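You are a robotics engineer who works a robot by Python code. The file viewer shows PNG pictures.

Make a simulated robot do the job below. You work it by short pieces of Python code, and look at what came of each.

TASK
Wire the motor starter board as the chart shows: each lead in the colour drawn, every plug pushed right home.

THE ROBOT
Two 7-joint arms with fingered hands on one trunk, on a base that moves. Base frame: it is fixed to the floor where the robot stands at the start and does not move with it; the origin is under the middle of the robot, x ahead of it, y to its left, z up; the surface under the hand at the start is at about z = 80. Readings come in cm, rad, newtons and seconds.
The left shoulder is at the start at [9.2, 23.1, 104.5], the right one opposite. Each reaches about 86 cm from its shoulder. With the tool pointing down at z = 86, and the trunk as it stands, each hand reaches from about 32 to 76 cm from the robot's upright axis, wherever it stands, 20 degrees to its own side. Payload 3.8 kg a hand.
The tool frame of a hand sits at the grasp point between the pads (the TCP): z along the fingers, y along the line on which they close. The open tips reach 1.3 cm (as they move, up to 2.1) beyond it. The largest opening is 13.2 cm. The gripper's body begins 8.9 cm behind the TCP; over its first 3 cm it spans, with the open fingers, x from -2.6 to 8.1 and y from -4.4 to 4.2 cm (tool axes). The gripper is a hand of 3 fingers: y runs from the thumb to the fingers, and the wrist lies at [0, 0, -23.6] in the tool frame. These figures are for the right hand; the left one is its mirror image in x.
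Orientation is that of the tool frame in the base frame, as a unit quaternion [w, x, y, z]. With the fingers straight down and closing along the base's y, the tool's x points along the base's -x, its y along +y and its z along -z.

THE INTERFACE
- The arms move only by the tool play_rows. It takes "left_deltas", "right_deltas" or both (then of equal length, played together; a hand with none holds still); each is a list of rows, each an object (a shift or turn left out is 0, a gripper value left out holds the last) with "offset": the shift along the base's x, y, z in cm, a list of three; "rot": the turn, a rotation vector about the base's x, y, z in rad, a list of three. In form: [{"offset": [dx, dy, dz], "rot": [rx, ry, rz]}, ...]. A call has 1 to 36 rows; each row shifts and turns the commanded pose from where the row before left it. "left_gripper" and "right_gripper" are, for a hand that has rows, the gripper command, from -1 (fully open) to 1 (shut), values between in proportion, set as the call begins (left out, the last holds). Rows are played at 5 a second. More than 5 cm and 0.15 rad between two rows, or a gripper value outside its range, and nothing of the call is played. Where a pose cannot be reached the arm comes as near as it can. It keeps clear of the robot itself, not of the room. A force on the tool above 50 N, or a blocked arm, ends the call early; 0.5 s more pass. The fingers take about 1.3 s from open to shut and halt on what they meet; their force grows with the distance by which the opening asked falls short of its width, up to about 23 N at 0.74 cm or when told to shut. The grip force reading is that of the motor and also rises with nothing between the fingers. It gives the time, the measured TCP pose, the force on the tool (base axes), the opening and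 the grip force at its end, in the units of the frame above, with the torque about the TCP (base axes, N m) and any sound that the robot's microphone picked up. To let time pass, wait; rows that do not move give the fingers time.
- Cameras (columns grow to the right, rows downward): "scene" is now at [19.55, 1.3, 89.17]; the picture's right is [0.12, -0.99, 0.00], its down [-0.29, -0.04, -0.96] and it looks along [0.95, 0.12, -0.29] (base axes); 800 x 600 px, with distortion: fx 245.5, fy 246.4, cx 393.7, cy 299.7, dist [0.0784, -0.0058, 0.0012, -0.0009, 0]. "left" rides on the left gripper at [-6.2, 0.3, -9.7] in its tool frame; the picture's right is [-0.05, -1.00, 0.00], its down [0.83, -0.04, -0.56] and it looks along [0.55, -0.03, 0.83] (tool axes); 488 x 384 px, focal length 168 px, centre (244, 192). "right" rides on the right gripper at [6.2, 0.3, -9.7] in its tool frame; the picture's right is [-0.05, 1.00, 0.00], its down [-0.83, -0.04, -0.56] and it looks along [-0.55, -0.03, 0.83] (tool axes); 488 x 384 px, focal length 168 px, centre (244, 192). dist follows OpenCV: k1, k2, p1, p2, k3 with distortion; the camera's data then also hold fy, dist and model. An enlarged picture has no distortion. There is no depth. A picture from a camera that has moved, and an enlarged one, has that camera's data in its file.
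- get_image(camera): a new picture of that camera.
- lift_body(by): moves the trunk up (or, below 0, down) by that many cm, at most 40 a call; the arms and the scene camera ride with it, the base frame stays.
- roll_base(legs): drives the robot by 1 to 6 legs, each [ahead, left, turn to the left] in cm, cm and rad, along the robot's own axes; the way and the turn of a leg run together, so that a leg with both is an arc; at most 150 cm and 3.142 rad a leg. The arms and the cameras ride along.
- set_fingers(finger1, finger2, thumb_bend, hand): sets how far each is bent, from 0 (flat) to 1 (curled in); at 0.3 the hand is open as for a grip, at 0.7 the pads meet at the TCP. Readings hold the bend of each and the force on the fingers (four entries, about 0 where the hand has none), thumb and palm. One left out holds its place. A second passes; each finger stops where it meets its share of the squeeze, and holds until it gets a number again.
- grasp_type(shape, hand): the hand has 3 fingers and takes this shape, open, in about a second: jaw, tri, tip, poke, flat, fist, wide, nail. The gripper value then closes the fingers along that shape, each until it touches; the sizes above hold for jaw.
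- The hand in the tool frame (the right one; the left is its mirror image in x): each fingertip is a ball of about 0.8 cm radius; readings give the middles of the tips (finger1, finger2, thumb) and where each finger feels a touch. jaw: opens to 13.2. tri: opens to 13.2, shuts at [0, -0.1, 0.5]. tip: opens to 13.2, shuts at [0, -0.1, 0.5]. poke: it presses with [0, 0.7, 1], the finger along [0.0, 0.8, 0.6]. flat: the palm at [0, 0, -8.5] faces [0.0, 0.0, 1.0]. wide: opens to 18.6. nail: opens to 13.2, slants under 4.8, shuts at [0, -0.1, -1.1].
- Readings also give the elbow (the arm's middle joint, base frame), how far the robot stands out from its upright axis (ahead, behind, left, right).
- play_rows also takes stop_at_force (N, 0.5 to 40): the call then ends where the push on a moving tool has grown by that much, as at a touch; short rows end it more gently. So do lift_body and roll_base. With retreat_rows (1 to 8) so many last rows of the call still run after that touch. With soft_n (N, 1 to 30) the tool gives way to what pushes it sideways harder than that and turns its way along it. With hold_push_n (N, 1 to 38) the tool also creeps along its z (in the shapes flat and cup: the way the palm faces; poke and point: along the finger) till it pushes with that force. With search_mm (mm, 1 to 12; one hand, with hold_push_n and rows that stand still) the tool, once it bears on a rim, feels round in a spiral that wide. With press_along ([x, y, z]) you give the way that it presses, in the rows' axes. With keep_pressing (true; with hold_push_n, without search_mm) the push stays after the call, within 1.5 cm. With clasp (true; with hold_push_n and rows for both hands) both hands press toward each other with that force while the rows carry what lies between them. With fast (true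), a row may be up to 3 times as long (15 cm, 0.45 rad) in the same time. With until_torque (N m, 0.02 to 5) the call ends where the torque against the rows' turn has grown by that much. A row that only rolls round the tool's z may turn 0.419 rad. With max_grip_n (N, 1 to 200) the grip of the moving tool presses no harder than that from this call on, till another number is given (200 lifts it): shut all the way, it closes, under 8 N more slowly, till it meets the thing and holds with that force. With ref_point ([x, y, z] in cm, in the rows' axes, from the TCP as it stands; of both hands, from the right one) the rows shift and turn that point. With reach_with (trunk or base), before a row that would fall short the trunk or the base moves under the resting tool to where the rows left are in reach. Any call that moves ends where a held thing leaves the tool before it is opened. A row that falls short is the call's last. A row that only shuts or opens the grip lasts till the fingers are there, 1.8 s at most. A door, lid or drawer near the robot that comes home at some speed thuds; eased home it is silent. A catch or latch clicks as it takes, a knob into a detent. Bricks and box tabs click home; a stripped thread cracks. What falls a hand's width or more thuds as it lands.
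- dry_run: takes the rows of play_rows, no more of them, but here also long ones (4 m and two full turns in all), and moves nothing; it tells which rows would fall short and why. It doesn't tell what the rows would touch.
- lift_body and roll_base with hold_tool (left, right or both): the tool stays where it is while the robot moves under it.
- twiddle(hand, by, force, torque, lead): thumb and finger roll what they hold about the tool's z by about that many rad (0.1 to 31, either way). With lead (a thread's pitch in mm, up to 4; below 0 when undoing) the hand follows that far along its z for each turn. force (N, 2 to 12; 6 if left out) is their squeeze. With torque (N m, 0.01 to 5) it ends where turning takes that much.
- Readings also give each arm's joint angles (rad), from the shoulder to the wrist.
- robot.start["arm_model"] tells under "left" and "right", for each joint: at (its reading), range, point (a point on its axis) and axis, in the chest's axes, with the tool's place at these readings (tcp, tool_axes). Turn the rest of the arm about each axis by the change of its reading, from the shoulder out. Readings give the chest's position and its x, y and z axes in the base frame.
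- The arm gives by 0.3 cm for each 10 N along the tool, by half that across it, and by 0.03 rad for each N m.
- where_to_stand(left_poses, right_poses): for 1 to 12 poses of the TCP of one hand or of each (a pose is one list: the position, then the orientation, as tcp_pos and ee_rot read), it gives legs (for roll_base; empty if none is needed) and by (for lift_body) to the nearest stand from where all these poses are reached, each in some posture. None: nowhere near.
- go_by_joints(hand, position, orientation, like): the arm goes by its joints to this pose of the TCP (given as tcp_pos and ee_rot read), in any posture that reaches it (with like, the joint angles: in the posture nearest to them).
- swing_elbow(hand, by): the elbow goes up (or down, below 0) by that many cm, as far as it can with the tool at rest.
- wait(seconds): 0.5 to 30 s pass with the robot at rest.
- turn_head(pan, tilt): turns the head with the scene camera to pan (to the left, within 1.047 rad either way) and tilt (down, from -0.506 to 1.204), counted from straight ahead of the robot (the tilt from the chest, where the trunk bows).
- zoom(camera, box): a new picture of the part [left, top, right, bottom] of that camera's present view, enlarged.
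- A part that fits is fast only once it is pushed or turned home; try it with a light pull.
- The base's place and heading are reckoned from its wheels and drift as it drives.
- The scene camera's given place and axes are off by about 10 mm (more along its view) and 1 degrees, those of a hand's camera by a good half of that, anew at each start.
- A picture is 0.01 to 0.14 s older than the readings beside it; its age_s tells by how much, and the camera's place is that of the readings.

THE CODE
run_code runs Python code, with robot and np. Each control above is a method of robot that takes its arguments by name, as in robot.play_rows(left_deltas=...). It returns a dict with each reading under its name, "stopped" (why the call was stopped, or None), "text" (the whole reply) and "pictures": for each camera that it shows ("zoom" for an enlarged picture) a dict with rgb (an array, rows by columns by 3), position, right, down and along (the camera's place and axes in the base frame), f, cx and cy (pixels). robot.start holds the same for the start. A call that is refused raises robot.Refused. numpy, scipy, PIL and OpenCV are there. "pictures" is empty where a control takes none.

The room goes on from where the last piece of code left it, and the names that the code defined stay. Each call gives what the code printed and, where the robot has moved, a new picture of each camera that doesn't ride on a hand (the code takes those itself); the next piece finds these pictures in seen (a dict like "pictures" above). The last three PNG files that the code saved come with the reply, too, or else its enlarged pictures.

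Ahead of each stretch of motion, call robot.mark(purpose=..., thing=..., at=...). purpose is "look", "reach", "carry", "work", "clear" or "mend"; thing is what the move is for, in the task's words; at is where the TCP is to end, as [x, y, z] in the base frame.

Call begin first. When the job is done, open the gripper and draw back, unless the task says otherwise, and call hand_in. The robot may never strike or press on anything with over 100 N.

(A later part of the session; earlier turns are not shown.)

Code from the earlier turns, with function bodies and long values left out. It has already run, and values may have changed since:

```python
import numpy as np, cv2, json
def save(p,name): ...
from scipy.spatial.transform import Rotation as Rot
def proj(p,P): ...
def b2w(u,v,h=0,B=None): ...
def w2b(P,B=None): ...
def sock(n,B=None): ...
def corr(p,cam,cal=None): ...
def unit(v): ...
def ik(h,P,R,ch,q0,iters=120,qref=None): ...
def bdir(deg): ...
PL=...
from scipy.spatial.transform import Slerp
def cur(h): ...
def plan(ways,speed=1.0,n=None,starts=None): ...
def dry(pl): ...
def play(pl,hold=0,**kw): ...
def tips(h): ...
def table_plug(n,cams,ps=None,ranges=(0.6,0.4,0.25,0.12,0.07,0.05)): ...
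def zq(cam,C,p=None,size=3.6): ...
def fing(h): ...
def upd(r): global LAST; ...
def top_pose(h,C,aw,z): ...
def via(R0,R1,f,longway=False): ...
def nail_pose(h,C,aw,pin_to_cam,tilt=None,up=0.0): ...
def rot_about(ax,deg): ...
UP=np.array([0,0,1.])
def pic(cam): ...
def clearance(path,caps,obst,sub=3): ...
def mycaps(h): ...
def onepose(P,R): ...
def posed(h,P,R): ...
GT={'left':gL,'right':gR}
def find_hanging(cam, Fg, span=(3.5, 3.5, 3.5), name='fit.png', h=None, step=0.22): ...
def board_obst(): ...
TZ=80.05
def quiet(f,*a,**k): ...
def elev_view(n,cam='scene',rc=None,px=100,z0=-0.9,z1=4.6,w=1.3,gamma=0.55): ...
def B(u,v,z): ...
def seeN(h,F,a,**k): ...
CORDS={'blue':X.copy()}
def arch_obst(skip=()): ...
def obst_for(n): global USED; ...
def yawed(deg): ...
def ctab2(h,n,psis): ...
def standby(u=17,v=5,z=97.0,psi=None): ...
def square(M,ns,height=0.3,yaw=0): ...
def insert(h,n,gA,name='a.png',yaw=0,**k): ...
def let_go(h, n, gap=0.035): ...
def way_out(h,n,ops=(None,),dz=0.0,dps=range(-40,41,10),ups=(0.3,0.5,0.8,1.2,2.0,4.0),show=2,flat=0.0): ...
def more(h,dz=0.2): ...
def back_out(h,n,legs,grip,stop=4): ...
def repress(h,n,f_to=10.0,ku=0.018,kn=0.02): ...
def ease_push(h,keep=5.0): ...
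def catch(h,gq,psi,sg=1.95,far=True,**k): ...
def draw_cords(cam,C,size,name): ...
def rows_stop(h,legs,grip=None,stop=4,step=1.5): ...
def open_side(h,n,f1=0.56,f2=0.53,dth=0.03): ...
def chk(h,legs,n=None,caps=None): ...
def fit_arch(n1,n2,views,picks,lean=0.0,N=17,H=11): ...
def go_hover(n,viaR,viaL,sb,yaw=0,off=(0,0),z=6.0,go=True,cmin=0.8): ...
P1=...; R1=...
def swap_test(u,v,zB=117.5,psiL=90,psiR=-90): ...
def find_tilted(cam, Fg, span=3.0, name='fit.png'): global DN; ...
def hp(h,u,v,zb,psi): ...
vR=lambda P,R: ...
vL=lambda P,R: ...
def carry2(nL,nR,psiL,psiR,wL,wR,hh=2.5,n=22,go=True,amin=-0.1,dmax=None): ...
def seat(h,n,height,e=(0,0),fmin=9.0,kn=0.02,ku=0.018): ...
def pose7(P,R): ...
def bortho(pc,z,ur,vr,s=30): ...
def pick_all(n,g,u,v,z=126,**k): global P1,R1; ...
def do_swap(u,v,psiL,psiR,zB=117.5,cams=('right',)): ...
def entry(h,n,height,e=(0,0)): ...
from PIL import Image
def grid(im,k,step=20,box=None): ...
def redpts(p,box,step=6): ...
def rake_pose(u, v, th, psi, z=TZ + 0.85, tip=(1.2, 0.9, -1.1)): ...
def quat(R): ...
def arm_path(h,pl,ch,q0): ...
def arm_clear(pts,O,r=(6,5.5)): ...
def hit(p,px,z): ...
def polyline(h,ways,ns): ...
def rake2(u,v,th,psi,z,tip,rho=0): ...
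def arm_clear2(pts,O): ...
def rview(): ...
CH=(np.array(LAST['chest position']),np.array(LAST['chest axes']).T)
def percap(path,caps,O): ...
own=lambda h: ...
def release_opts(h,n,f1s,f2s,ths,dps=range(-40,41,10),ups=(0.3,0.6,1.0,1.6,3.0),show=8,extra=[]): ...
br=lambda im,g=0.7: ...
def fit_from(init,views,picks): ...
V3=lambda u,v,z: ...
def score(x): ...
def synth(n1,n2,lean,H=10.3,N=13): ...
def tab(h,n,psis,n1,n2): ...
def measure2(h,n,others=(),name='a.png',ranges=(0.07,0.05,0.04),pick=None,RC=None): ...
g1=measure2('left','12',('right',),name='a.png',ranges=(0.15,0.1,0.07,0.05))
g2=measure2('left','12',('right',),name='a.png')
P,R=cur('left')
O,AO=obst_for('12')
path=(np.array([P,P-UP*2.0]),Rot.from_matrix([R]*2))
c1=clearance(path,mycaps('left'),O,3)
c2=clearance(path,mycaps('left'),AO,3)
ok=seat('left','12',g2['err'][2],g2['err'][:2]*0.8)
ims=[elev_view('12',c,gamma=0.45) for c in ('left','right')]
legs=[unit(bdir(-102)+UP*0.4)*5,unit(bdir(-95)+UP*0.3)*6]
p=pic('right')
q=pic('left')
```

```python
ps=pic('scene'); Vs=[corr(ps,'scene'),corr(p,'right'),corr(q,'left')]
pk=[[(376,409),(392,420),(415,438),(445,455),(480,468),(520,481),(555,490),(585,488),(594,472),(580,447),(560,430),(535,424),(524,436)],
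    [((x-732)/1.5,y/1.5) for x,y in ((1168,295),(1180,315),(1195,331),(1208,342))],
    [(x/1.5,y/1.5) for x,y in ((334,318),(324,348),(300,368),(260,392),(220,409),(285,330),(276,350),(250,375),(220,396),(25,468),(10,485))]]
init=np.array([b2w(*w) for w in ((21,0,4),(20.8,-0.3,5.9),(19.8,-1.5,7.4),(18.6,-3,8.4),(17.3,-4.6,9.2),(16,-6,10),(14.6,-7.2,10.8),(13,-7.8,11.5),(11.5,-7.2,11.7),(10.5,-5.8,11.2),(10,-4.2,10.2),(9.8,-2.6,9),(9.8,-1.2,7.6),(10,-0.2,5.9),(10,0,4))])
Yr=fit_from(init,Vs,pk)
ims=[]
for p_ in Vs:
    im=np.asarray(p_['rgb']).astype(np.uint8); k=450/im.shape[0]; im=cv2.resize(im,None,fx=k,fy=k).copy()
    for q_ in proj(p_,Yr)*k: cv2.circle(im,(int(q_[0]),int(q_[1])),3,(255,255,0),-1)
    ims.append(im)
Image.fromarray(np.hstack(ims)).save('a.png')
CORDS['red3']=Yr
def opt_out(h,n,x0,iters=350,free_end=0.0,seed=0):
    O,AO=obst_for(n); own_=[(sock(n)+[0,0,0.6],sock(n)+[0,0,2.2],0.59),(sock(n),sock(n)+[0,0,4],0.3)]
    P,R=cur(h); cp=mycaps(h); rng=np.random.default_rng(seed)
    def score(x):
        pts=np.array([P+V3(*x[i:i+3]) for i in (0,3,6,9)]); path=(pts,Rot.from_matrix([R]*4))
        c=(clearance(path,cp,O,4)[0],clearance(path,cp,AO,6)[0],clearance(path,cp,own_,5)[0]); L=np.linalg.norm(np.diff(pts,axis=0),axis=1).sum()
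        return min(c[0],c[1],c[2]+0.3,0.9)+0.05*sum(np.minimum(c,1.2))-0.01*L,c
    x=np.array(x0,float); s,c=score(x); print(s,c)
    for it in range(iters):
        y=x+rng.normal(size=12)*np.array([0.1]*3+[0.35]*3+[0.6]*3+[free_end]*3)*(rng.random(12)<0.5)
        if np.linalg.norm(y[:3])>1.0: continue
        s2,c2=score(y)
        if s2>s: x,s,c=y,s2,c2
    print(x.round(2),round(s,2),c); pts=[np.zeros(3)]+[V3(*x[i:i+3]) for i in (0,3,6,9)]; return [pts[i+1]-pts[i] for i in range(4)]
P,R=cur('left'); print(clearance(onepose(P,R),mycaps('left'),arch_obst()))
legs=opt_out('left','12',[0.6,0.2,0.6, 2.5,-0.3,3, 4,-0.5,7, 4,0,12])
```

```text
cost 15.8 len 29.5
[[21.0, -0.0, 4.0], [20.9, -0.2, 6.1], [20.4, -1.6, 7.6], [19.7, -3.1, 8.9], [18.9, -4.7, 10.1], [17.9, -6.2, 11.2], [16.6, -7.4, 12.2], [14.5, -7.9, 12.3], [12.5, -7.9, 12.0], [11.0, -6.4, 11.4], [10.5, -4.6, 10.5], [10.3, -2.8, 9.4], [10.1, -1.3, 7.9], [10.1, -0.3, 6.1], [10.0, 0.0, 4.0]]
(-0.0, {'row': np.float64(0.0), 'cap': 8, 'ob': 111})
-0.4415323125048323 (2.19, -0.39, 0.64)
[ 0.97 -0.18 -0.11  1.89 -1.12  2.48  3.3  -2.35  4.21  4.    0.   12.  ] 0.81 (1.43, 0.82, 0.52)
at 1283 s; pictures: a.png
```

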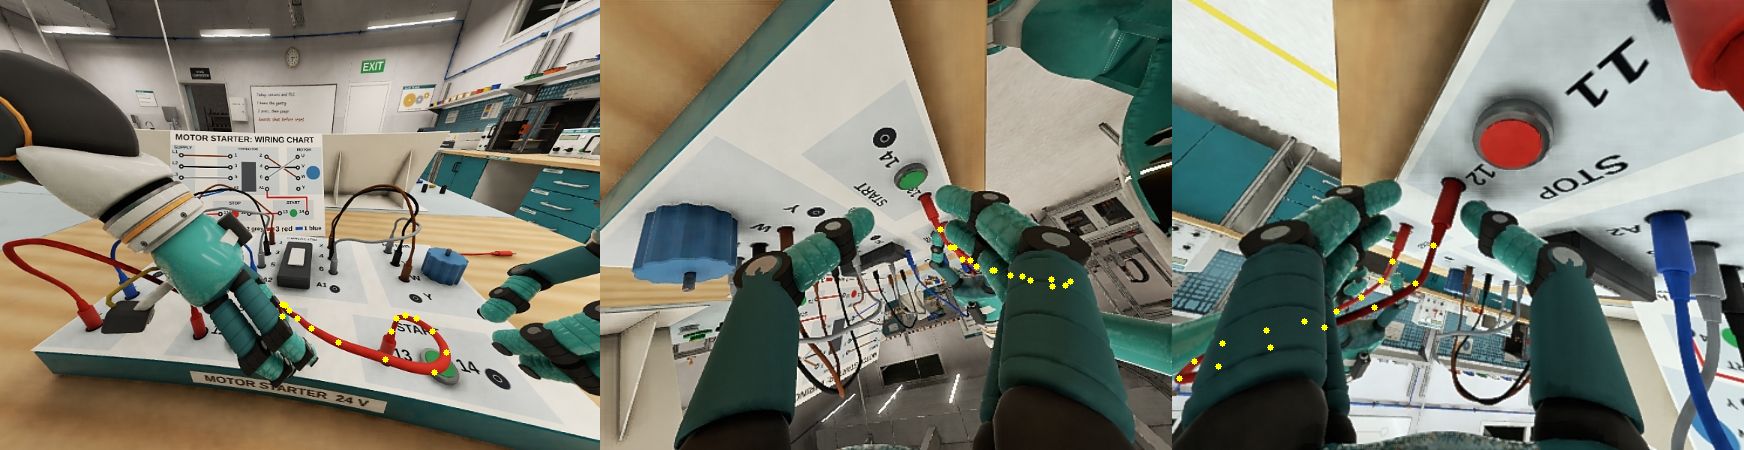

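```python
pts=[np.zeros(3),V3(0.95,-0.15,0.2),V3(2.2,-1.1,2.5),V3(4.6,-2.6,5.4),V3(6,-1.5,12)]; legs=[pts[i+1]-pts[i] for i in range(4)]
P,R=cur('left'); path=(np.array([P+d for d in pts]),Rot.from_matrix([R]*5)); O,AO=obst_for('12')
c=(clearance(path,mycaps('left'),O,5),clearance(path,mycaps('left'),arch_obst(skip=('red3',)),6),clearance((path[0][1:],path[1][1:]),mycaps('left'),arch_obst(),6)); print(c)
assert c[0][0]>0.8 and c[1][0]>0.4
robot.mark(purpose='clear',thing='red lead plug in socket 12',at=[float(x) for x in P+pts[-1]])
ok=rows_stop('left',legs); print([w2b(t).round(1) for t in tips('left')])
p=pic('right'); q=pic('left'); Image.fromarray(np.hstack([q['rgb'],p['rgb']]).astype(np.uint8)).resize((1464,576),Image.BICUBIC).save('b.png')
ims=[elev_view(n,'scene',gamma=0.45) for n in ('12','13','11')]; Image.fromarray(np.hstack(ims)).resize((936,660),Image.BICUBIC).save('a.png')
```

```text
((1.61, {'row': np.float64(1.2), 'cap': 10, 'ob': 12}), (0.95, {'row': np.float64(2.3), 'cap': 17, 'ob': 83}), (0.71, {'row': np.float64(0.0), 'cap': 8, 'ob': 111}))
left moved [-0.4  6.1 12.1]  [] [0.1, -0.6, 0.4] None
[array([25.8, -4.8, 13.8]), array([23.8, -4.3, 15.4]), array([27.2,  0.1, 13.5])]
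at 1289 s; pictures: scene, b.png, a.png
```

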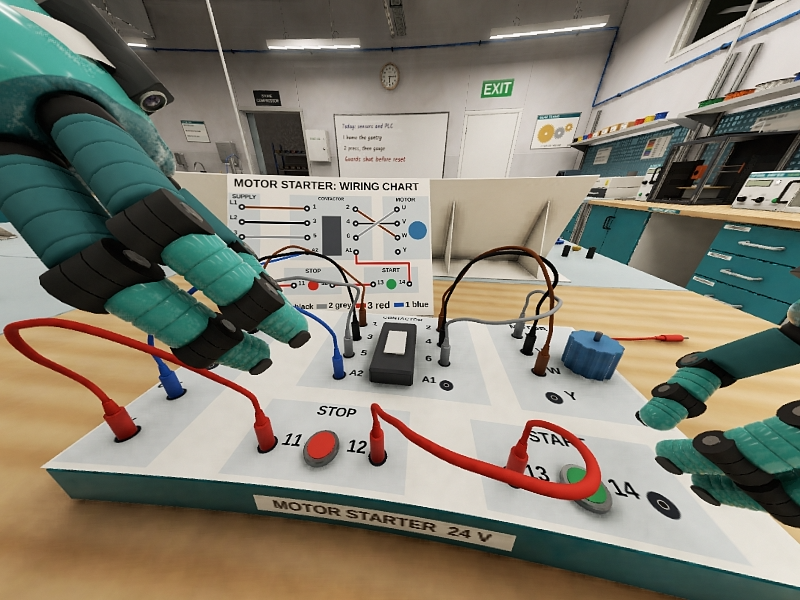

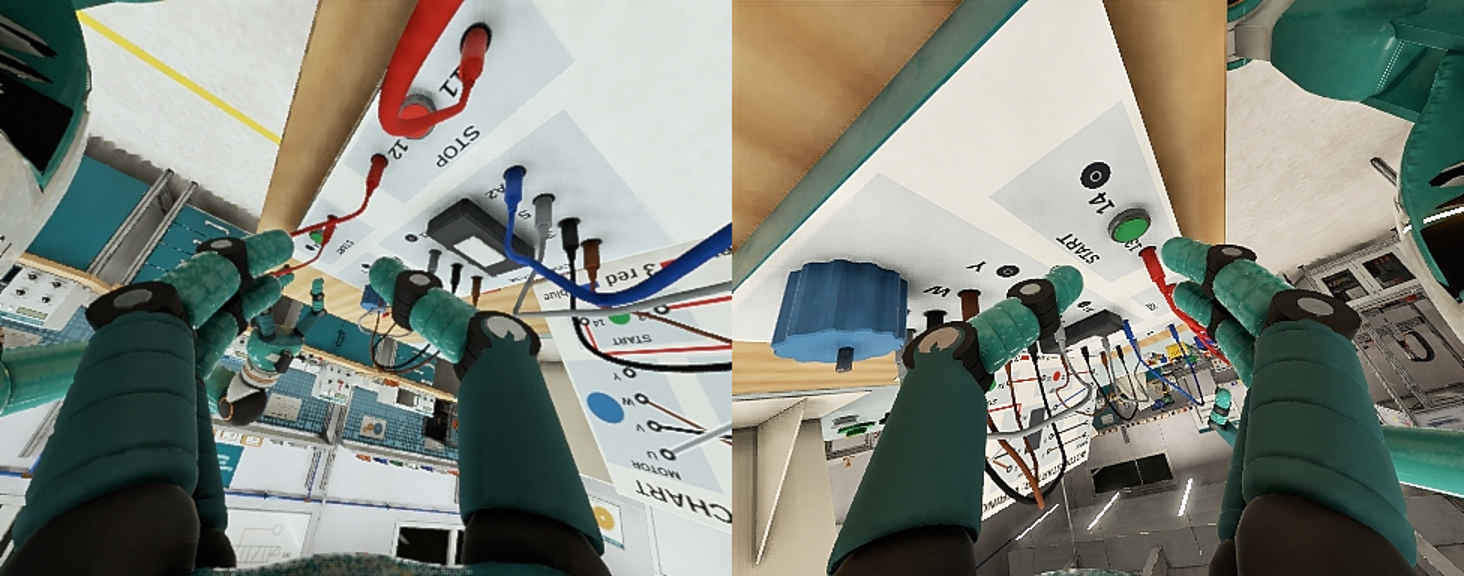

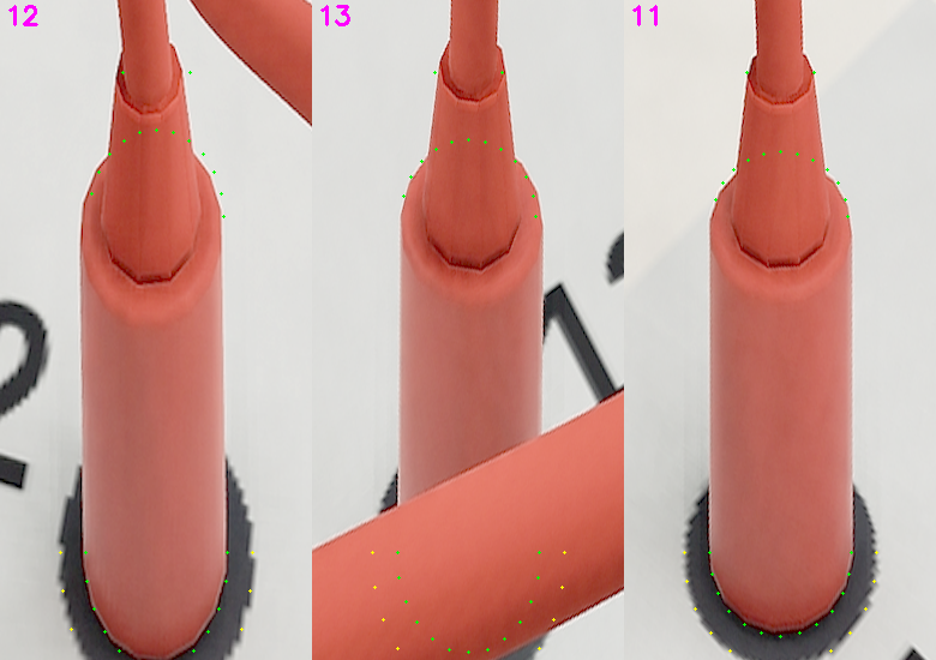

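```python
g0=table_plug('red2',['scene'],ranges=(0.6,0.4,0.25,0.12,0.07)); print(w2b(g0['F']-1.4*g0['a']))
a_=b2w(-27.9,30.7); b_=b2w(-22.7,29.9); a=unit(a_-b_); PL['red2']=((b_+a*2.6)[:2],a[:2]); c,a=PL['red2']
Pg,Rg=top_pose('right',c,np.r_[a,0],TZ-0.4)
Ps,Rs=standby(17,4)
CH1=(np.array(LAST['chest position']),np.array(LAST['chest axes']).T)
def chest_mix(dz):
    f=dz/16.3; return (CH1[0]+(CH[0]-CH1[0])*f,Slerp([0,1],Rot.from_matrix([CH1[1],CH[1]]))(f).as_matrix())
for dz in (8,10,12,14):
    ch=chest_mix(dz); q,e,m,pts=ik('right',Pg,Rg,ch,[1.5,0.8,-0.8,0.8,1.3,-1.6,-2.3]); ql,el,ml,ptl=ik('left',Ps,Rs,ch,LAST['left_joint angles']); q2,e2,m2,_=ik('left',*cur('left'),ch,LAST['left_joint angles'])
    print(dz,q.round(2),round(e,2),round(m,2),'| left standby',ql.round(2),round(el,2),round(ml,2),round(arm_clear2(ptl,arch_obst()),1),'| left here',round(e2,2),round(m2,2))
```

```text
red2 F [ 66.16 -14.33  80.32] a [-0.035 -0.999  0.005] [69] 0.3
[-25.76580328  31.25411455  -4.18956701]
8 [ 1.5   1.13 -1.16  0.96  1.5  -1.4  -2.97] 8.36 0.03 | left standby [ 1.74  1.34 -0.87  2.41 -1.32  1.11  2.21] 0.0 0.1 16.8 | left here 0.0 0.07
10 [ 1.51  1.14 -1.    1.02  1.42 -1.5  -2.97] 6.04 0.03 | left standby [ 1.85  1.37 -0.86  2.41 -1.25  1.13  2.22] 0.0 0.11 16.6 | left here 0.0 0.06
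12 [ 1.57  1.2  -1.01  1.04  1.46 -1.53 -2.97] 6.28 0.03 | left standby [ 1.94  1.38 -0.82  2.39 -1.19  1.18  2.24] 0.0 0.12 15.0 | left here 0.0 0.07
14 [ 1.64  1.24 -0.99  1.07  1.47 -1.58 -2.97] 5.65 0.03 | left standby [ 2.05  1.4  -0.81  2.38 -1.13  1.21  2.25] 0.0 0.14 13.6 | left here 0.0 0.08
at 1289 s; pictures: fit.png
```

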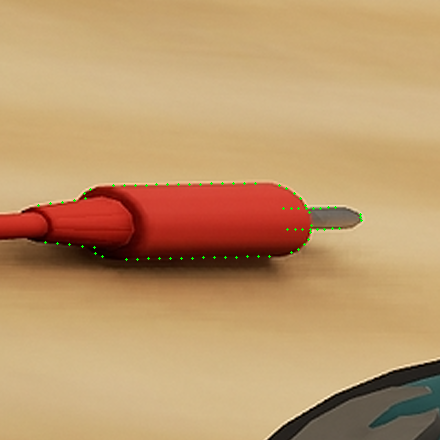

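```python
PL['red2']=((g0['F']-1.4*g0['a'])[:2]*0.5+c*0.5,unit(np.r_[a,0]+g0['a']*[1,1,0])[:2]); c,a=PL['red2']; print(w2b(np.r_[c,80]),np.degrees(np.arctan2(np.r_[a,0]@bdir(90),np.r_[a,0]@bdir(0))))
for dz in (10,13,16):
  ch=chest_mix(dz)
  for yaw in (-10,-15,-20,-25):
    Pg,Rg=top_pose('right',c,rot_about(UP,np.radians(yaw))@np.r_[a,0],TZ-0.4)
    q,e,m,pts=ik('right',Pg,Rg,ch,[1.5,1.1,-1.1,0.9,1.4,-1.5,-2.8]); print(dz,yaw,round(np.degrees(np.arctan2(Rg[:,0]@bdir(90),Rg[:,0]@bdir(0)))),q.round(2),round(e,2),round(m,2),w2b(pts[3]).round(0))
```

```text
[-25.51778485  30.77473162  -4.49887937] -98.91146953036832
10 -10 -99 [ 1.67  1.2  -1.38  0.99  1.66 -1.36 -2.97] 8.23 0.03 [-28.  -3.  24.]
10 -15 -99 [ 1.67  1.2  -1.38  0.99  1.66 -1.36 -2.97] 8.18 0.03 [-28.  -3.  24.]
10 -20 -99 [ 1.67  1.2  -1.38  0.99  1.66 -1.36 -2.97] 8.14 0.03 [-28.  -3.  24.]
10 -25 -98 [ 1.67  1.2  -1.38  0.98  1.66 -1.36 -2.97] 8.1 0.03 [-28.  -3.  24.]
13 -10 -99 [ 1.77  1.26 -1.34  1.05  1.66 -1.43 -2.97] 6.89 0.03 [-29.  -2.  22.]
13 -15 -99 [ 1.77  1.26 -1.34  1.04  1.66 -1.43 -2.97] 6.84 0.03 [-29.  -2.  22.]
13 -20 -99 [ 1.77  1.26 -1.34  1.04  1.66 -1.43 -2.97] 6.8 0.03 [-29.  -2.  22.]
13 -25 -98 [ 1.77  1.26 -1.34  1.04  1.66 -1.43 -2.97] 6.76 0.03 [-29.  -2.  22.]
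16 -10 -99 [ 1.87  1.32 -1.3   1.09  1.66 -1.5  -2.97] 5.76 0.03 [-29.  -2.  19.]
16 -15 -99 [ 1.87  1.32 -1.3   1.09  1.66 -1.5  -2.97] 5.72 0.03 [-29.  -2.  19.]
16 -20 -99 [ 1.87  1.32 -1.3   1.09  1.66 -1.5  -2.97] 5.68 0.03 [-29.  -2.  19.]
16 -25 -98 [ 1.87  1.32 -1.3   1.09  1.66 -1.5  -2.97] 5.63 0.03 [-29.  -2.  19.]
at 1289 s; pictures: none, as the robot has not moved
```

```python
for dz in (10,13,16):
  ch=chest_mix(dz)
  for yaw in (-15,-20,-25,-30):
    Pg,Rg=top_pose('right',c,rot_about(UP,yaw)@np.r_[a,0],TZ-0.4)
    q,e,m,pts=ik('right',Pg,Rg,ch,[1.5,1.1,-1.1,0.9,1.4,-1.5,-2.8]); print(dz,yaw,round(np.degrees(np.arctan2(Rg[:,0]@bdir(90),Rg[:,0]@bdir(0)))),q.round(2),round(e,2),round(m,2),w2b(pts[3]).round(0))
# other wrist branch, or pin away from the camera
for dz in (10,13):
  ch=chest_mix(dz)
  for sg,q0 in ((1,[1.5,1.1,-1.1,0.9,-1.6,1.5,0.0]),(1,[1.5,1.1,-1.1,0.9,1.4,-1.5,2.8]),(-1,[1.5,1.1,-1.1,0.9,1.4,-1.5,0.0])):
    Pg,Rg=top_pose('right',c,sg*np.r_[a,0],TZ-0.4); q,e,m,pts=ik('right',Pg,Rg,ch,q0); print(dz,sg,q.round(2),round(e,2),round(m,2))
```

```text
10 -15 -84 [ 1.66  1.02 -1.21  0.7   1.58 -1.47 -2.97] 1.07 0.03 [-24.   0.  21.]
10 -20 -79 [ 1.67  0.97 -1.18  0.58  1.55 -1.5  -2.96] 0.0 0.04 [-22.   1.  21.]
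10 -25 -74 [ 1.67  0.97 -1.18  0.58  1.55 -1.5  -2.88] 0.0 0.13 [-22.   1.  21.]
10 -30 -69 [ 1.67  0.96 -1.18  0.58  1.55 -1.5  -2.79] 0.0 0.21 [-22.   1.  21.]
13 -15 -84 [ 1.77  1.09 -1.22  0.76  1.6  -1.53 -2.97] 0.0 0.04 [-25.   1.  20.]
13 -20 -79 [ 1.77  1.09 -1.22  0.76  1.6  -1.53 -2.88] 0.0 0.12 [-25.   1.  20.]
13 -25 -74 [ 1.77  1.09 -1.22  0.76  1.6  -1.53 -2.79] 0.0 0.21 [-25.   1.  20.]
13 -30 -69 [ 1.77  1.09 -1.22  0.76  1.6  -1.53 -2.71] 0.0 0.3 [-25.   1.  20.]
16 -15 -84 [ 1.88  1.19 -1.25  0.87  1.63 -1.57 -2.91] 0.0 0.09 [-26.   1.  19.]
16 -20 -79 [ 1.88  1.19 -1.25  0.87  1.63 -1.57 -2.83] 0.0 0.18 [-26.   1.  19.]
16 -25 -74 [ 1.89  1.19 -1.25  0.87  1.63 -1.57 -2.74] 0.0 0.26 [-26.   1.  19.]
16 -30 -69 [ 1.89  1.19 -1.25  0.87  1.63 -1.57 -2.65] 0.0 0.35 [-26.   1.  19.]
10 1 [ 1.73  0.98 -1.39  0.58 -1.42  1.44 -0.17] 0.0 0.55
10 1 [ 1.64  0.95 -1.05  0.58  1.44 -1.53  2.97] 0.01 0.03
10 -1 [ 1.66  0.96 -1.15  0.58  1.52 -1.51 -0.17] 0.0 0.5
13 1 [ 1.84  1.11 -1.42  0.76 -1.4   1.47 -0.09] 0.0 0.54
13 1 [ 1.52  0.83 -0.15  0.74  0.68 -1.86  2.9 ] 0.0 0.1
13 -1 [ 1.77  1.09 -1.21  0.76  1.59 -1.53 -0.09] 0.0 0.47
at 1289 s; pictures: none, as the robot has not moved
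```

```python
YAW=-22
Pg,Rg=top_pose('right',c,rot_about(UP,YAW)@np.r_[a,0],0); P0,R0=cur('right'); Pl0,Rl0=cur('left'); Ph=B(-23.5,25.5,TZ+20.5)
pl=plan({'right':[(B(-9,3,95),via(R0,Rg,0.25)),(B(-19,14,100),via(R0,Rg,0.7)),(Ph,Rg)],'left':[(B(25,0,101),via(Rl0,Rs,0.5)),(Ps,Rs)]}); t=dry(pl)
cl=[(clearance(pl[h],mycaps(h),board_obst())[0],clearance(pl[h],mycaps(h),arch_obst())[0]) for h in pl]; print(len(pl['right'][0]),t,cl)
assert 'every row' in t and np.min(cl)>1.0
robot.mark(purpose='reach',thing='last red lead: its plug on the bench',at=[float(x) for x in np.r_[c,TZ-0.4]])
r=play(pl,left_gripper=0.6,right_gripper=-0.6); assert not r['stopped']
r=upd(robot.lift_body(by=-14,hold_tool='left')); print(r['stopped'],w2b(cur('right')[0]).round(1),w2b(cur('left')[0]).round(1),r['right_joint angles'],r['left_joint angles'])
save(pic('right'),'a.png')
g=table_plug('red2',['right'],ranges=(0.8,0.6,0.4,0.25,0.12,0.07,0.05)); print(w2b(g['F']-1.4*g['a']),np.degrees(np.arctan2(g['a']@bdir(90),g['a']@bdir(0))))
```

```text
13 every row is in reach [(4.81, 6.35), (8.05, 3.83)]
right at [ 61.03  -9.33 100.5 ] off [ 0.03  0.27 -0.05] ang 0.44 F [-0.4, -0.6, -0.8] q [ 1.45  0.96 -0.79  0.82  1.29 -1.8  -2.79]
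left at [ 45.21  40.31 101.96] off [-0.04 -0.15 -0.07] ang 0.19 F [0.4, 0.8, 0.6] q [ 1.28  1.18 -0.87  2.37 -1.59  1.1   2.13]
['stops so far: 1, the hardest at 54 N']
None [-23.4  25.3   2. ] [22.4  0.4 17.5] [1.527, 1.173, -0.438, 1.243, 1.241, -1.988, -2.62] [1.909, 1.272, -0.534, 2.372, -1.176, 1.391, 2.342]
red2 F [ 65.84 -13.92  80.52] a [-0.034 -0.999  0.017] [69] 0.26
[-25.42783011  30.8659442   -4.00729026] -99.12896632525758
at 1294 s; pictures: scene, a.png, fit.png
```

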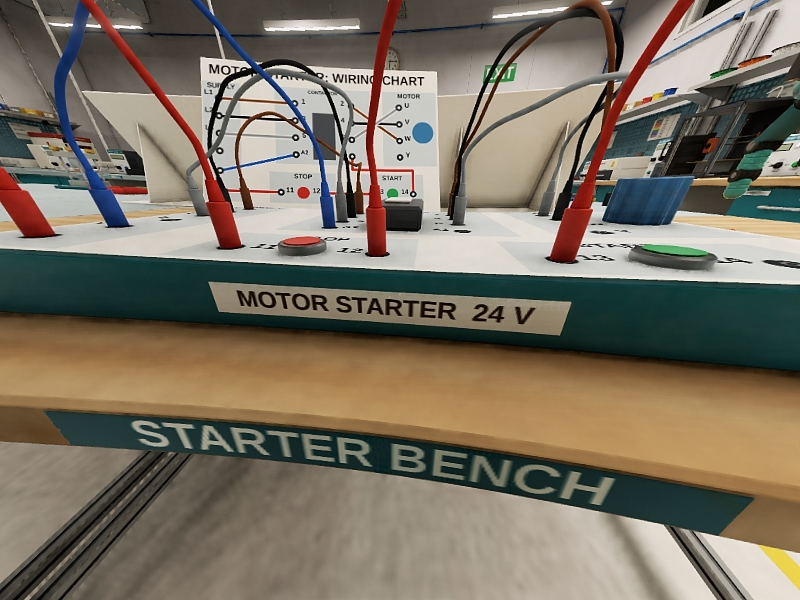

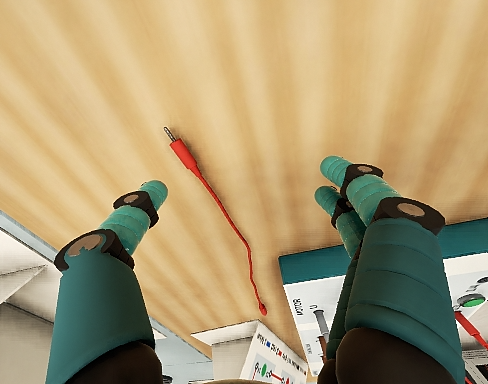

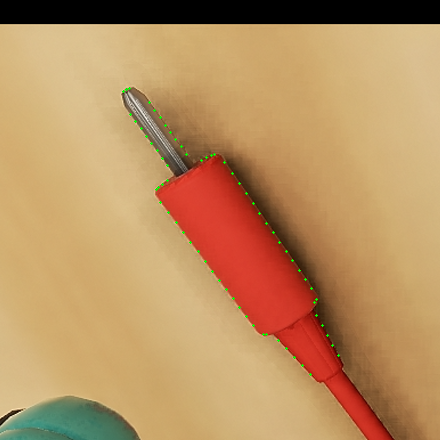

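```python
C=g['F']-1.4*g['a']; C[2]=TZ+0.75
for yaw in (0,-6,-10,-14,-18,-22):
    Pg,Rg=nail_pose('right',C,rot_about(UP,yaw)@g['a'],True,tilt=0)
    print(yaw,dry(polyline('right',[(Pg+[0,0,1.3],Rg),(Pg-[0,0,0.5],Rg),(Pg+[0,0,3.1],Rg)],[8,2,2]))[:200].replace('\n',' | '))
print(LAST['right_elbow'],w2b(np.array(LAST['right_elbow'])).round(0))
ims=[]
for box in ([310,165,444,265],[410,140,544,240],[510,165,644,265],[170,160,304,260]):
    Z=robot.zoom(camera='scene',box=box)['pictures']['zoom']; ims.append(br(Z['rgb'])[130:])
Image.fromarray(np.vstack([np.hstack(ims[:2]),np.hstack(ims[2:])])).save('a.png')
```

```text
0 right hand would fall short: row 7, 8 (row 7: joint 7 at its end (1 is at the shoulder); short by 1.0 cm and 0.052 rad; another posture of the arm reaches the last pose; with reach_with the robot look
-6 right hand would fall short: row 8 (row 8: joint 7 at its end (1 is at the shoulder); short by 0.9 cm and 0.035 rad; another posture of the arm reaches the last pose; with reach_with the robot looks f
-10 every row is in reach
-14 every row is in reach
-18 every row is in reach
-22 every row is in reach
[32.96, -9.61, 99.07] [-29.  -2.  15.]
at 1294 s; pictures: scene, a.png
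```

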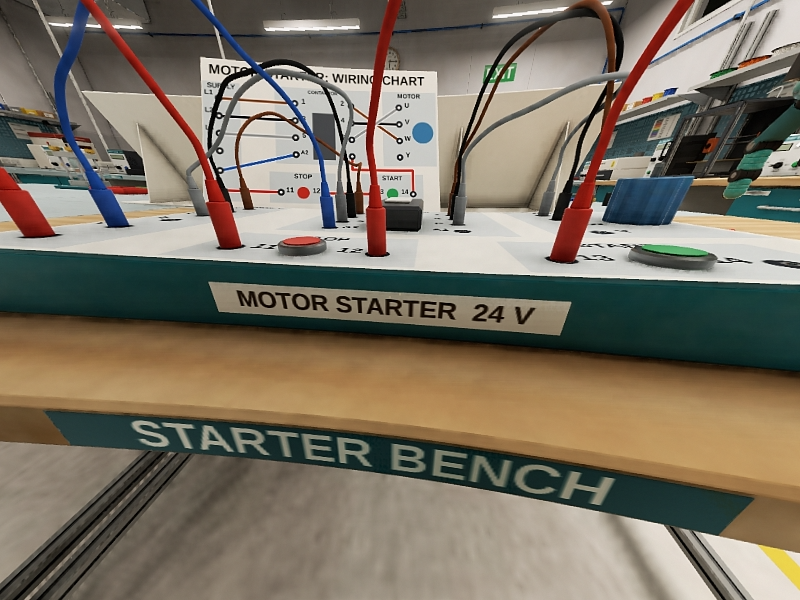

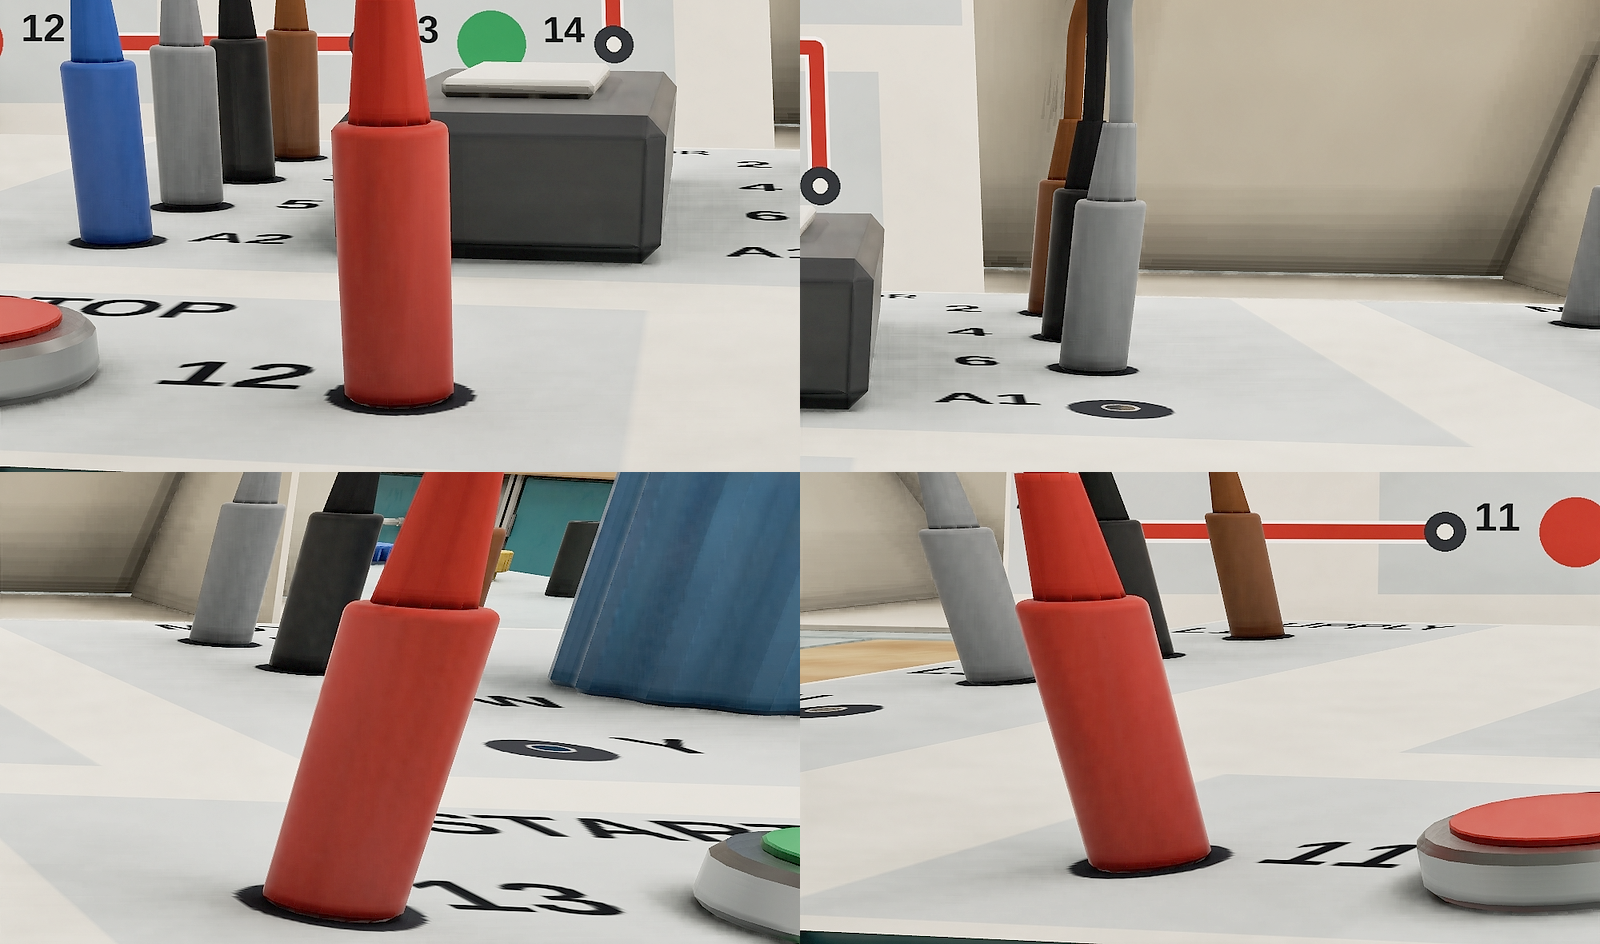

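```python
def low_strip(n,px=160):
    # side view centred on the plug's own ring, so that camera error drops out
    p=corr(pic('scene'),'scene'); Z=zq('scene',sock(n)+[0,0,1.5],None,size=3.0); C=np.array(Z['position']); S=sock(n)
    d=unit((S-C)*[1,1,0]); e=np.cross(d,UP); xs=np.arange(-1.1,1.1,1/px); zs=np.arange(4.5,-0.7,-1/px); X,Y=np.meshgrid(xs,zs)
    uv=proj(Z,S+X.reshape(-1,1)*e+Y.reshape(-1,1)*UP).reshape(len(zs),len(xs),2).astype(np.float32)
    im=br(cv2.remap(np.asarray(Z['rgb']).astype(np.uint8),uv[...,0],uv[...,1],cv2.INTER_CUBIC),0.55).copy()
    cv2.putText(im,n,(4,20),cv2.FONT_HERSHEY_SIMPLEX,0.7,(255,0,255),2); return im
S1={n:low_strip(n) for n in ('A2','5','3','1','L3','L1','6','U','V','0V')}
Image.fromarray(np.hstack([S1[n] for n in ('A2','5','3','1')])).save('a.png'); Image.fromarray(np.hstack([S1[n] for n in ('L3','L1','6','U')])).save('b.png')
```

```text
at 1294 s; pictures: a.png, b.png
```

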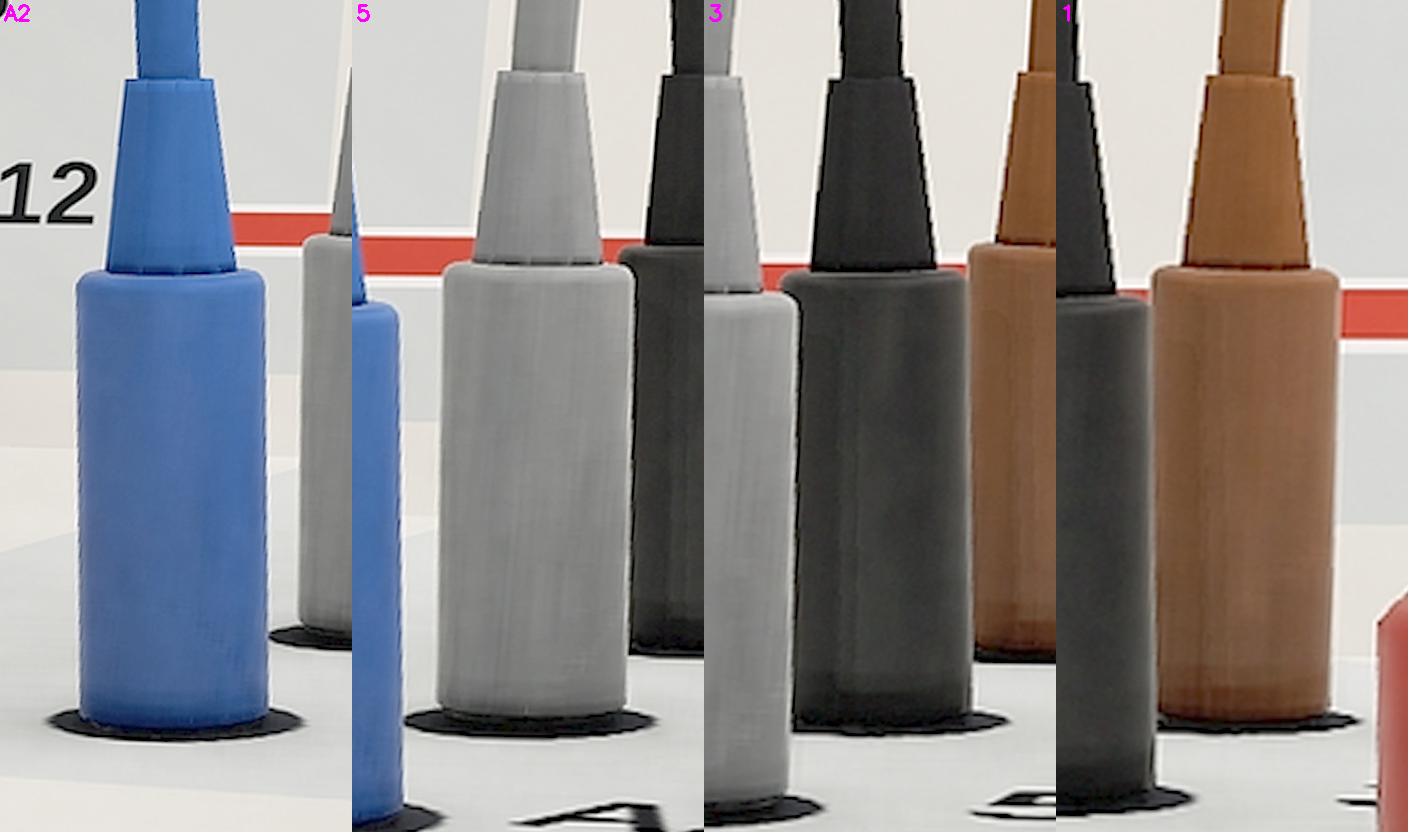

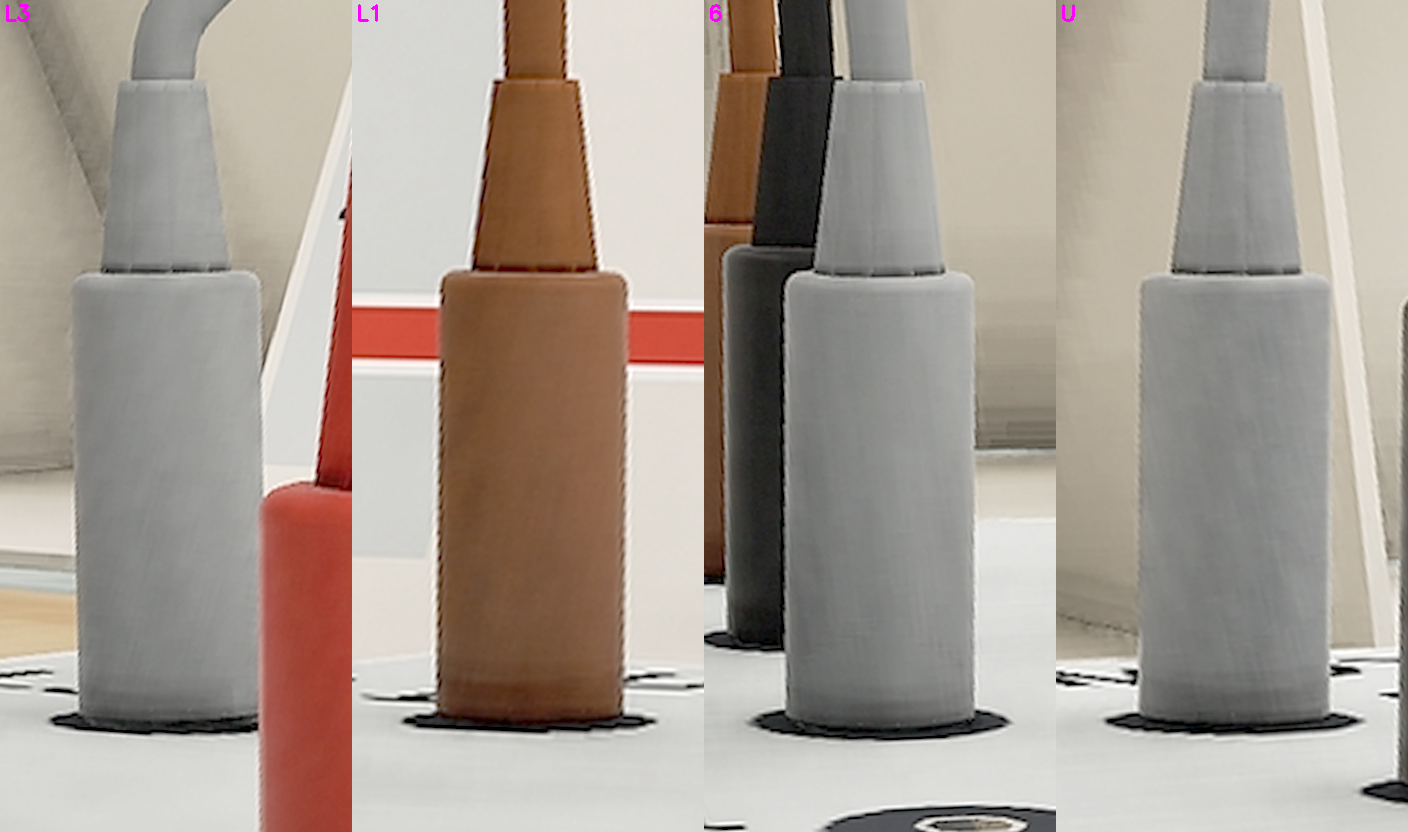

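```python
r=upd(robot.grasp_type(shape='nail',hand='right'))
ok=pick_all('red2',g,12.5,0,yaw=-13,grip=0.62); print(ok)
```

```text
right at [ 65.86 -12.53  81.1 ] off [ 0.05 -0.03  0.17] ang 0.26 F [0.2, 0.0, 0.0] q [ 1.68  1.08 -0.72  0.84  1.24 -1.76 -2.99]
['stops so far: 1, the hardest at 54 N']
red2 F [ 65.72 -13.82  80.64] a [-0.032 -0.999  0.005] [69] 0.34
corr [-0.26  0.1  -1.47] plug z 0.58 [[1.23, 1.82, -1.16], [-1.18, 1.99, -1.08], [0.06, -2.24, -1.27]]
STOPPED stopped in row 6 (right hand): the force on the tool changed by as much as was asked; the commanded pose now lies on the row's line, as far along as the tool got
right at [ 65.63 -12.34  79.67] off [-0.06  0.06  0.46] ang 0.26 F [-0.9, -0.1, 1.5] q [ 1.65  1.08 -0.71  0.86  1.24 -1.74 -2.98]
['stops so far: 1, the hardest at 54 N', "stopped in row 6 (right hand): the force on the tool changed by as much as was asked; the commanded pose now lies on the row's line, as far along as the tool got"]
right tips [[1.18, 1.97, -1.01], [-1.17, 2.11, -1.07], [-0.08, -2.12, -1.25]] bend [0.68, 0.68, 0.51] forces [0.1, 0.4, 0.0, 0.0, 0.1, 0.0] touch [None, [-1.07, 1.6, -0.29], None] F [-0.9, -0.1, 1.5] grip 0.1
tips over bench [0.81 0.87 1.04]
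plug centre in tool [-0.01  0.12 -0.79]
None 0.59
right tips [[1.26, 0.93, -1.14], [-1.21, 0.89, -0.99], [0.02, -1.35, -1.16]] bend [0.74, 0.73, 0.89] forces [5.1, 6.2, 0.1, 0.1, 11.4, 0.0] touch [[1.09, 0.28, -1.03], [-1.22, 0.58, -0.9], [-0.04, -0.65, -1.01]] F [-0.16, -0.58, 2.36] grip 14.3
None
right tips [[1.26, 0.93, -1.14], [-1.18, 1.04, -0.98], [0.02, -1.35, -1.16]] bend [0.74, 0.73, 0.89] forces [5.1, 5.8, 0.0, 0.0, 10.8, 0.0] touch [[1.13, 0.41, -1.01], [-1.18, 0.52, -0.9], [0.0, -0.74, -1.05]] F [-0.5, -0.3, 0.2] grip 14.1
touch offsets [0.13, 0.08, 0.11]
True
at 1303 s; pictures: scene, fit.png, a.png, b.png
```

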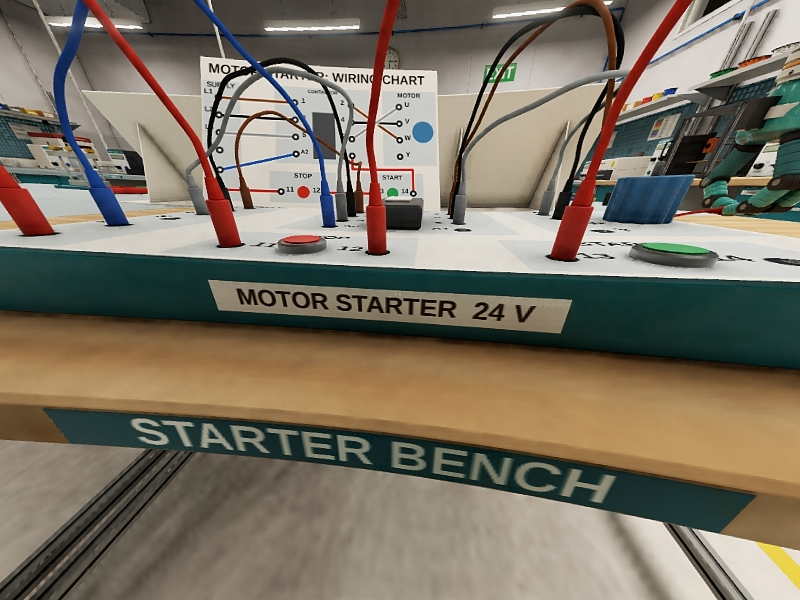

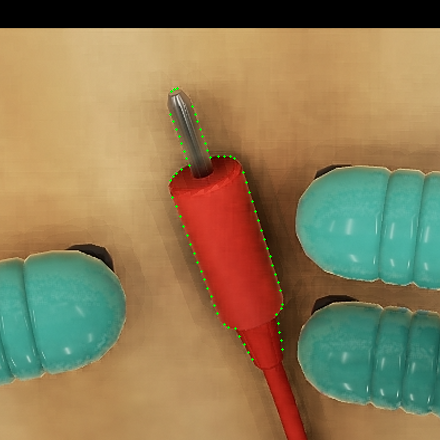

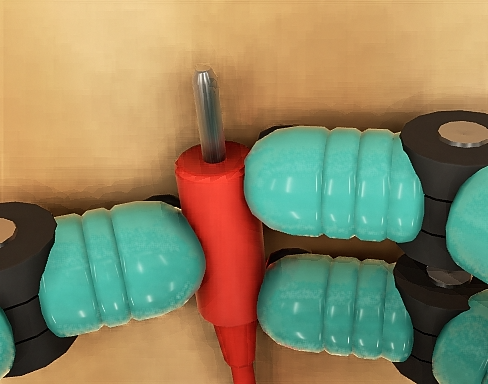

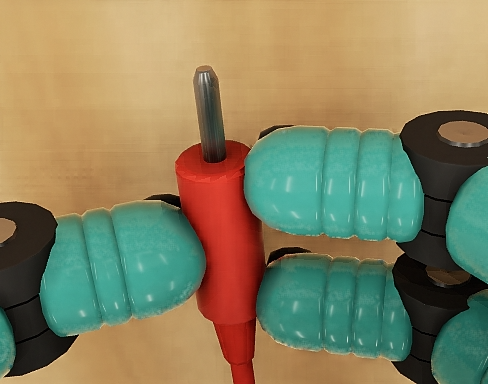

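```python
P0,R0=cur('right'); Rm=rake_pose(0,0,45,-35)[1]; Pm=B(-20,31,104)
pl=plan({'right':[(B(-24,31,89),via(R0,Rm,0.25)),(B(-22,31,97),via(R0,Rm,0.65)),(Pm,Rm)]},n=15); t=dry(pl); print(t)
print(ik('right',Pm+[0,0,14],Rm,CH1,[1.7,1.2,-1.1,1.3,1.4,-1.1,-1.6])[:3])
assert 'every row' in t
robot.mark(purpose='carry',thing='last red lead: lift it off the bench',at=[float(x) for x in Pm+[0,0,14]])
r=play(pl); assert not r['stopped']; fing('right')
r=upd(robot.lift_body(by=14,hold_tool='left')); print(r['stopped'],r['trunk travel left (down, up)'],r['chest position'],w2b(cur('right')[0]).round(1),w2b(cur('left')[0]).round(1)); fing('right')
save(pic('right'),'a.png')
```

```text
every row is in reach
(array([ 1.45368791,  1.26611183, -0.71874085,  1.09583162,  1.76726876,
       -1.28978437, -2.00361774]), np.float64(1.8611990101297846e-05), np.float64(0.7173456265084186))
right at [ 66.83  -7.27 103.95] off [-0.24 -0.05 -0.05] ang 0.25 F [-0.1, 0.8, -0.5] q [ 1.45  1.37 -0.15  1.39  1.58 -1.5  -1.84]
['stops so far: 1, the hardest at 54 N']
right tips [[1.22, 0.9, -1.04], [-1.27, 1.0, -1.13], [0.02, -1.35, -1.16]] bend [0.74, 0.74, 0.89] forces [5.1, 5.8, 0.0, 0.0, 11.1, 0.0] touch [[1.17, 0.35, -1.03], [-1.24, 0.35, -0.97], [-0.07, -0.67, -1.01]] F [-0.1, 0.8, -0.5] grip 13.7
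None [-47.0, 1.1] [8.84, 41.94, 117.54] [-20.1  30.8  33.2] [22.5  0.5 17.2]
right tips [[1.22, 0.9, -1.04], [-1.27, 1.0, -1.13], [0.02, -1.35, -1.16]] bend [0.74, 0.74, 0.89] forces [5.3, 5.5, 0.0, 0.1, 11.1, 0.1] touch [[1.08, 0.39, -1.04], [-1.21, 0.36, -0.91], [-0.03, -0.64, -0.98]] F [-0.3, 0.1, -0.3] grip 14.4
at 1310 s; pictures: scene, a.png
```

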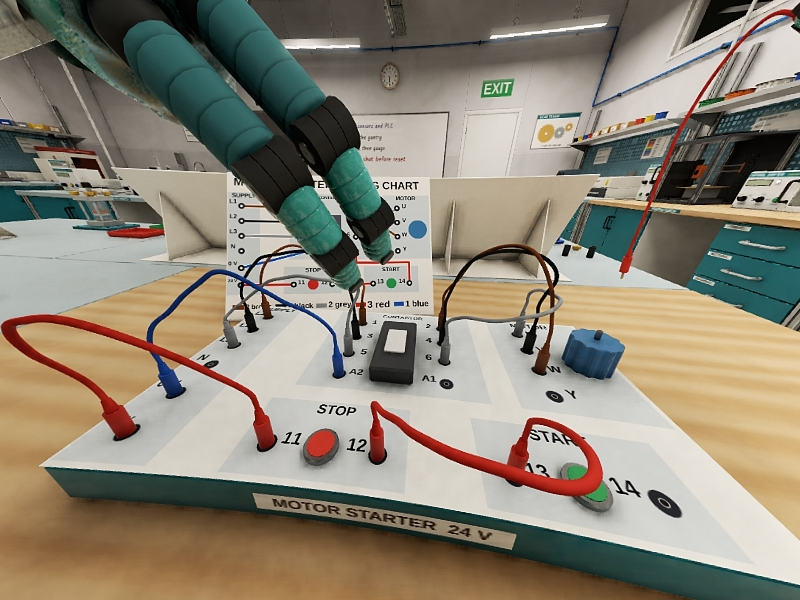

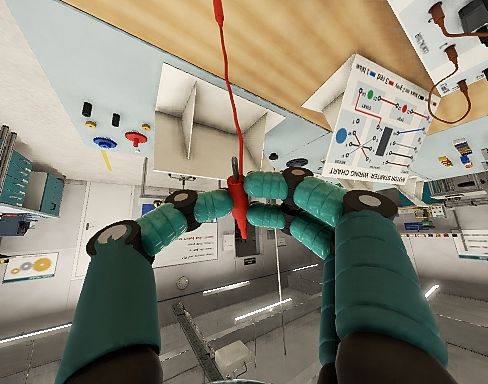

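```python
P0,R0=cur('right')
wR=[(B(-20,18,123.5),via(R0,R1,0.3)),(B(-15,4,126),via(R0,R1,0.7)),(B(0,-1.5,127),via(R0,R1,0.95)),(P1+[0,0,0.5],R1)]
pl=plan({'right':wR},n=32); t=dry(pl); assert 'every row' in t
robot.mark(purpose='carry',thing='last red lead: bring its hanging plug to the left hand',at=[float(x) for x in P1])
r=play(pl); fing('right')
r=upd(robot.wait(seconds=3)); fing('right')
gq=find_hanging('scene',B(17,4.5,97.5),span=(4,2.5,4)); print(w2b(gq['F']),gq['a'])
g=seeN('left',gq['F'],gq['a'],sp=0.5,cams=('left','scene')); print(w2b(g['F']),g['a'])
```

```text
right at [ 42.78  30.63 126.69] off [-0.13 -0.01  0.19] ang 0.3 F [0.3, -0.1, -0.3] q [ 1.76  1.05 -0.51  2.02  1.97 -1.6  -0.8 ]
['stops so far: 1, the hardest at 54 N']
right tips [[1.24, 0.87, -1.18], [-1.24, 0.88, -1.04], [0.02, -1.35, -1.16]] bend [0.74, 0.74, 0.58] forces [6.1, 6.0, 0.0, 0.1, 11.9, 0.0] touch [[1.18, 0.42, -1.0], [-1.18, 0.41, -0.92], [-0.03, -0.75, -1.01]] F [0.3, -0.1, -0.3] grip 14.1
right tips [[1.22, 0.9, -1.12], [-1.24, 0.88, -1.04], [0.02, -1.35, -1.16]] bend [0.74, 0.74, 0.58] forces [6.5, 5.4, 0.0, 0.1, 11.4, 0.0] touch [[1.19, 0.41, -1.02], [-1.1, 0.39, -0.76], [0.0, -0.75, -0.85]] F [0.0, 0.01, -0.3] grip 14.4
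scene finds F [47.37 34.6  97.44] board [17.2  3.6 12.9] a [-0.048 -0.015 -0.999] [73] 0.19 score 67 True
[17.24341376  3.61378217 12.94397026] [-0.04821751 -0.01461734 -0.9987299 ]
left ['left', 'scene'] F [47.27 34.61 97.49] a [-0.04  -0.016 -0.999] [73, 73] 0.36 score 67 vs own view -0.22
  own lateral shift [ 0. -0.  0.] 0.53
[17.23869084  3.52180444 12.99488484] [-0.04172548 -0.01026073 -0.99907642]
at 1322 s; pictures: scene, fit.png, a.png
```

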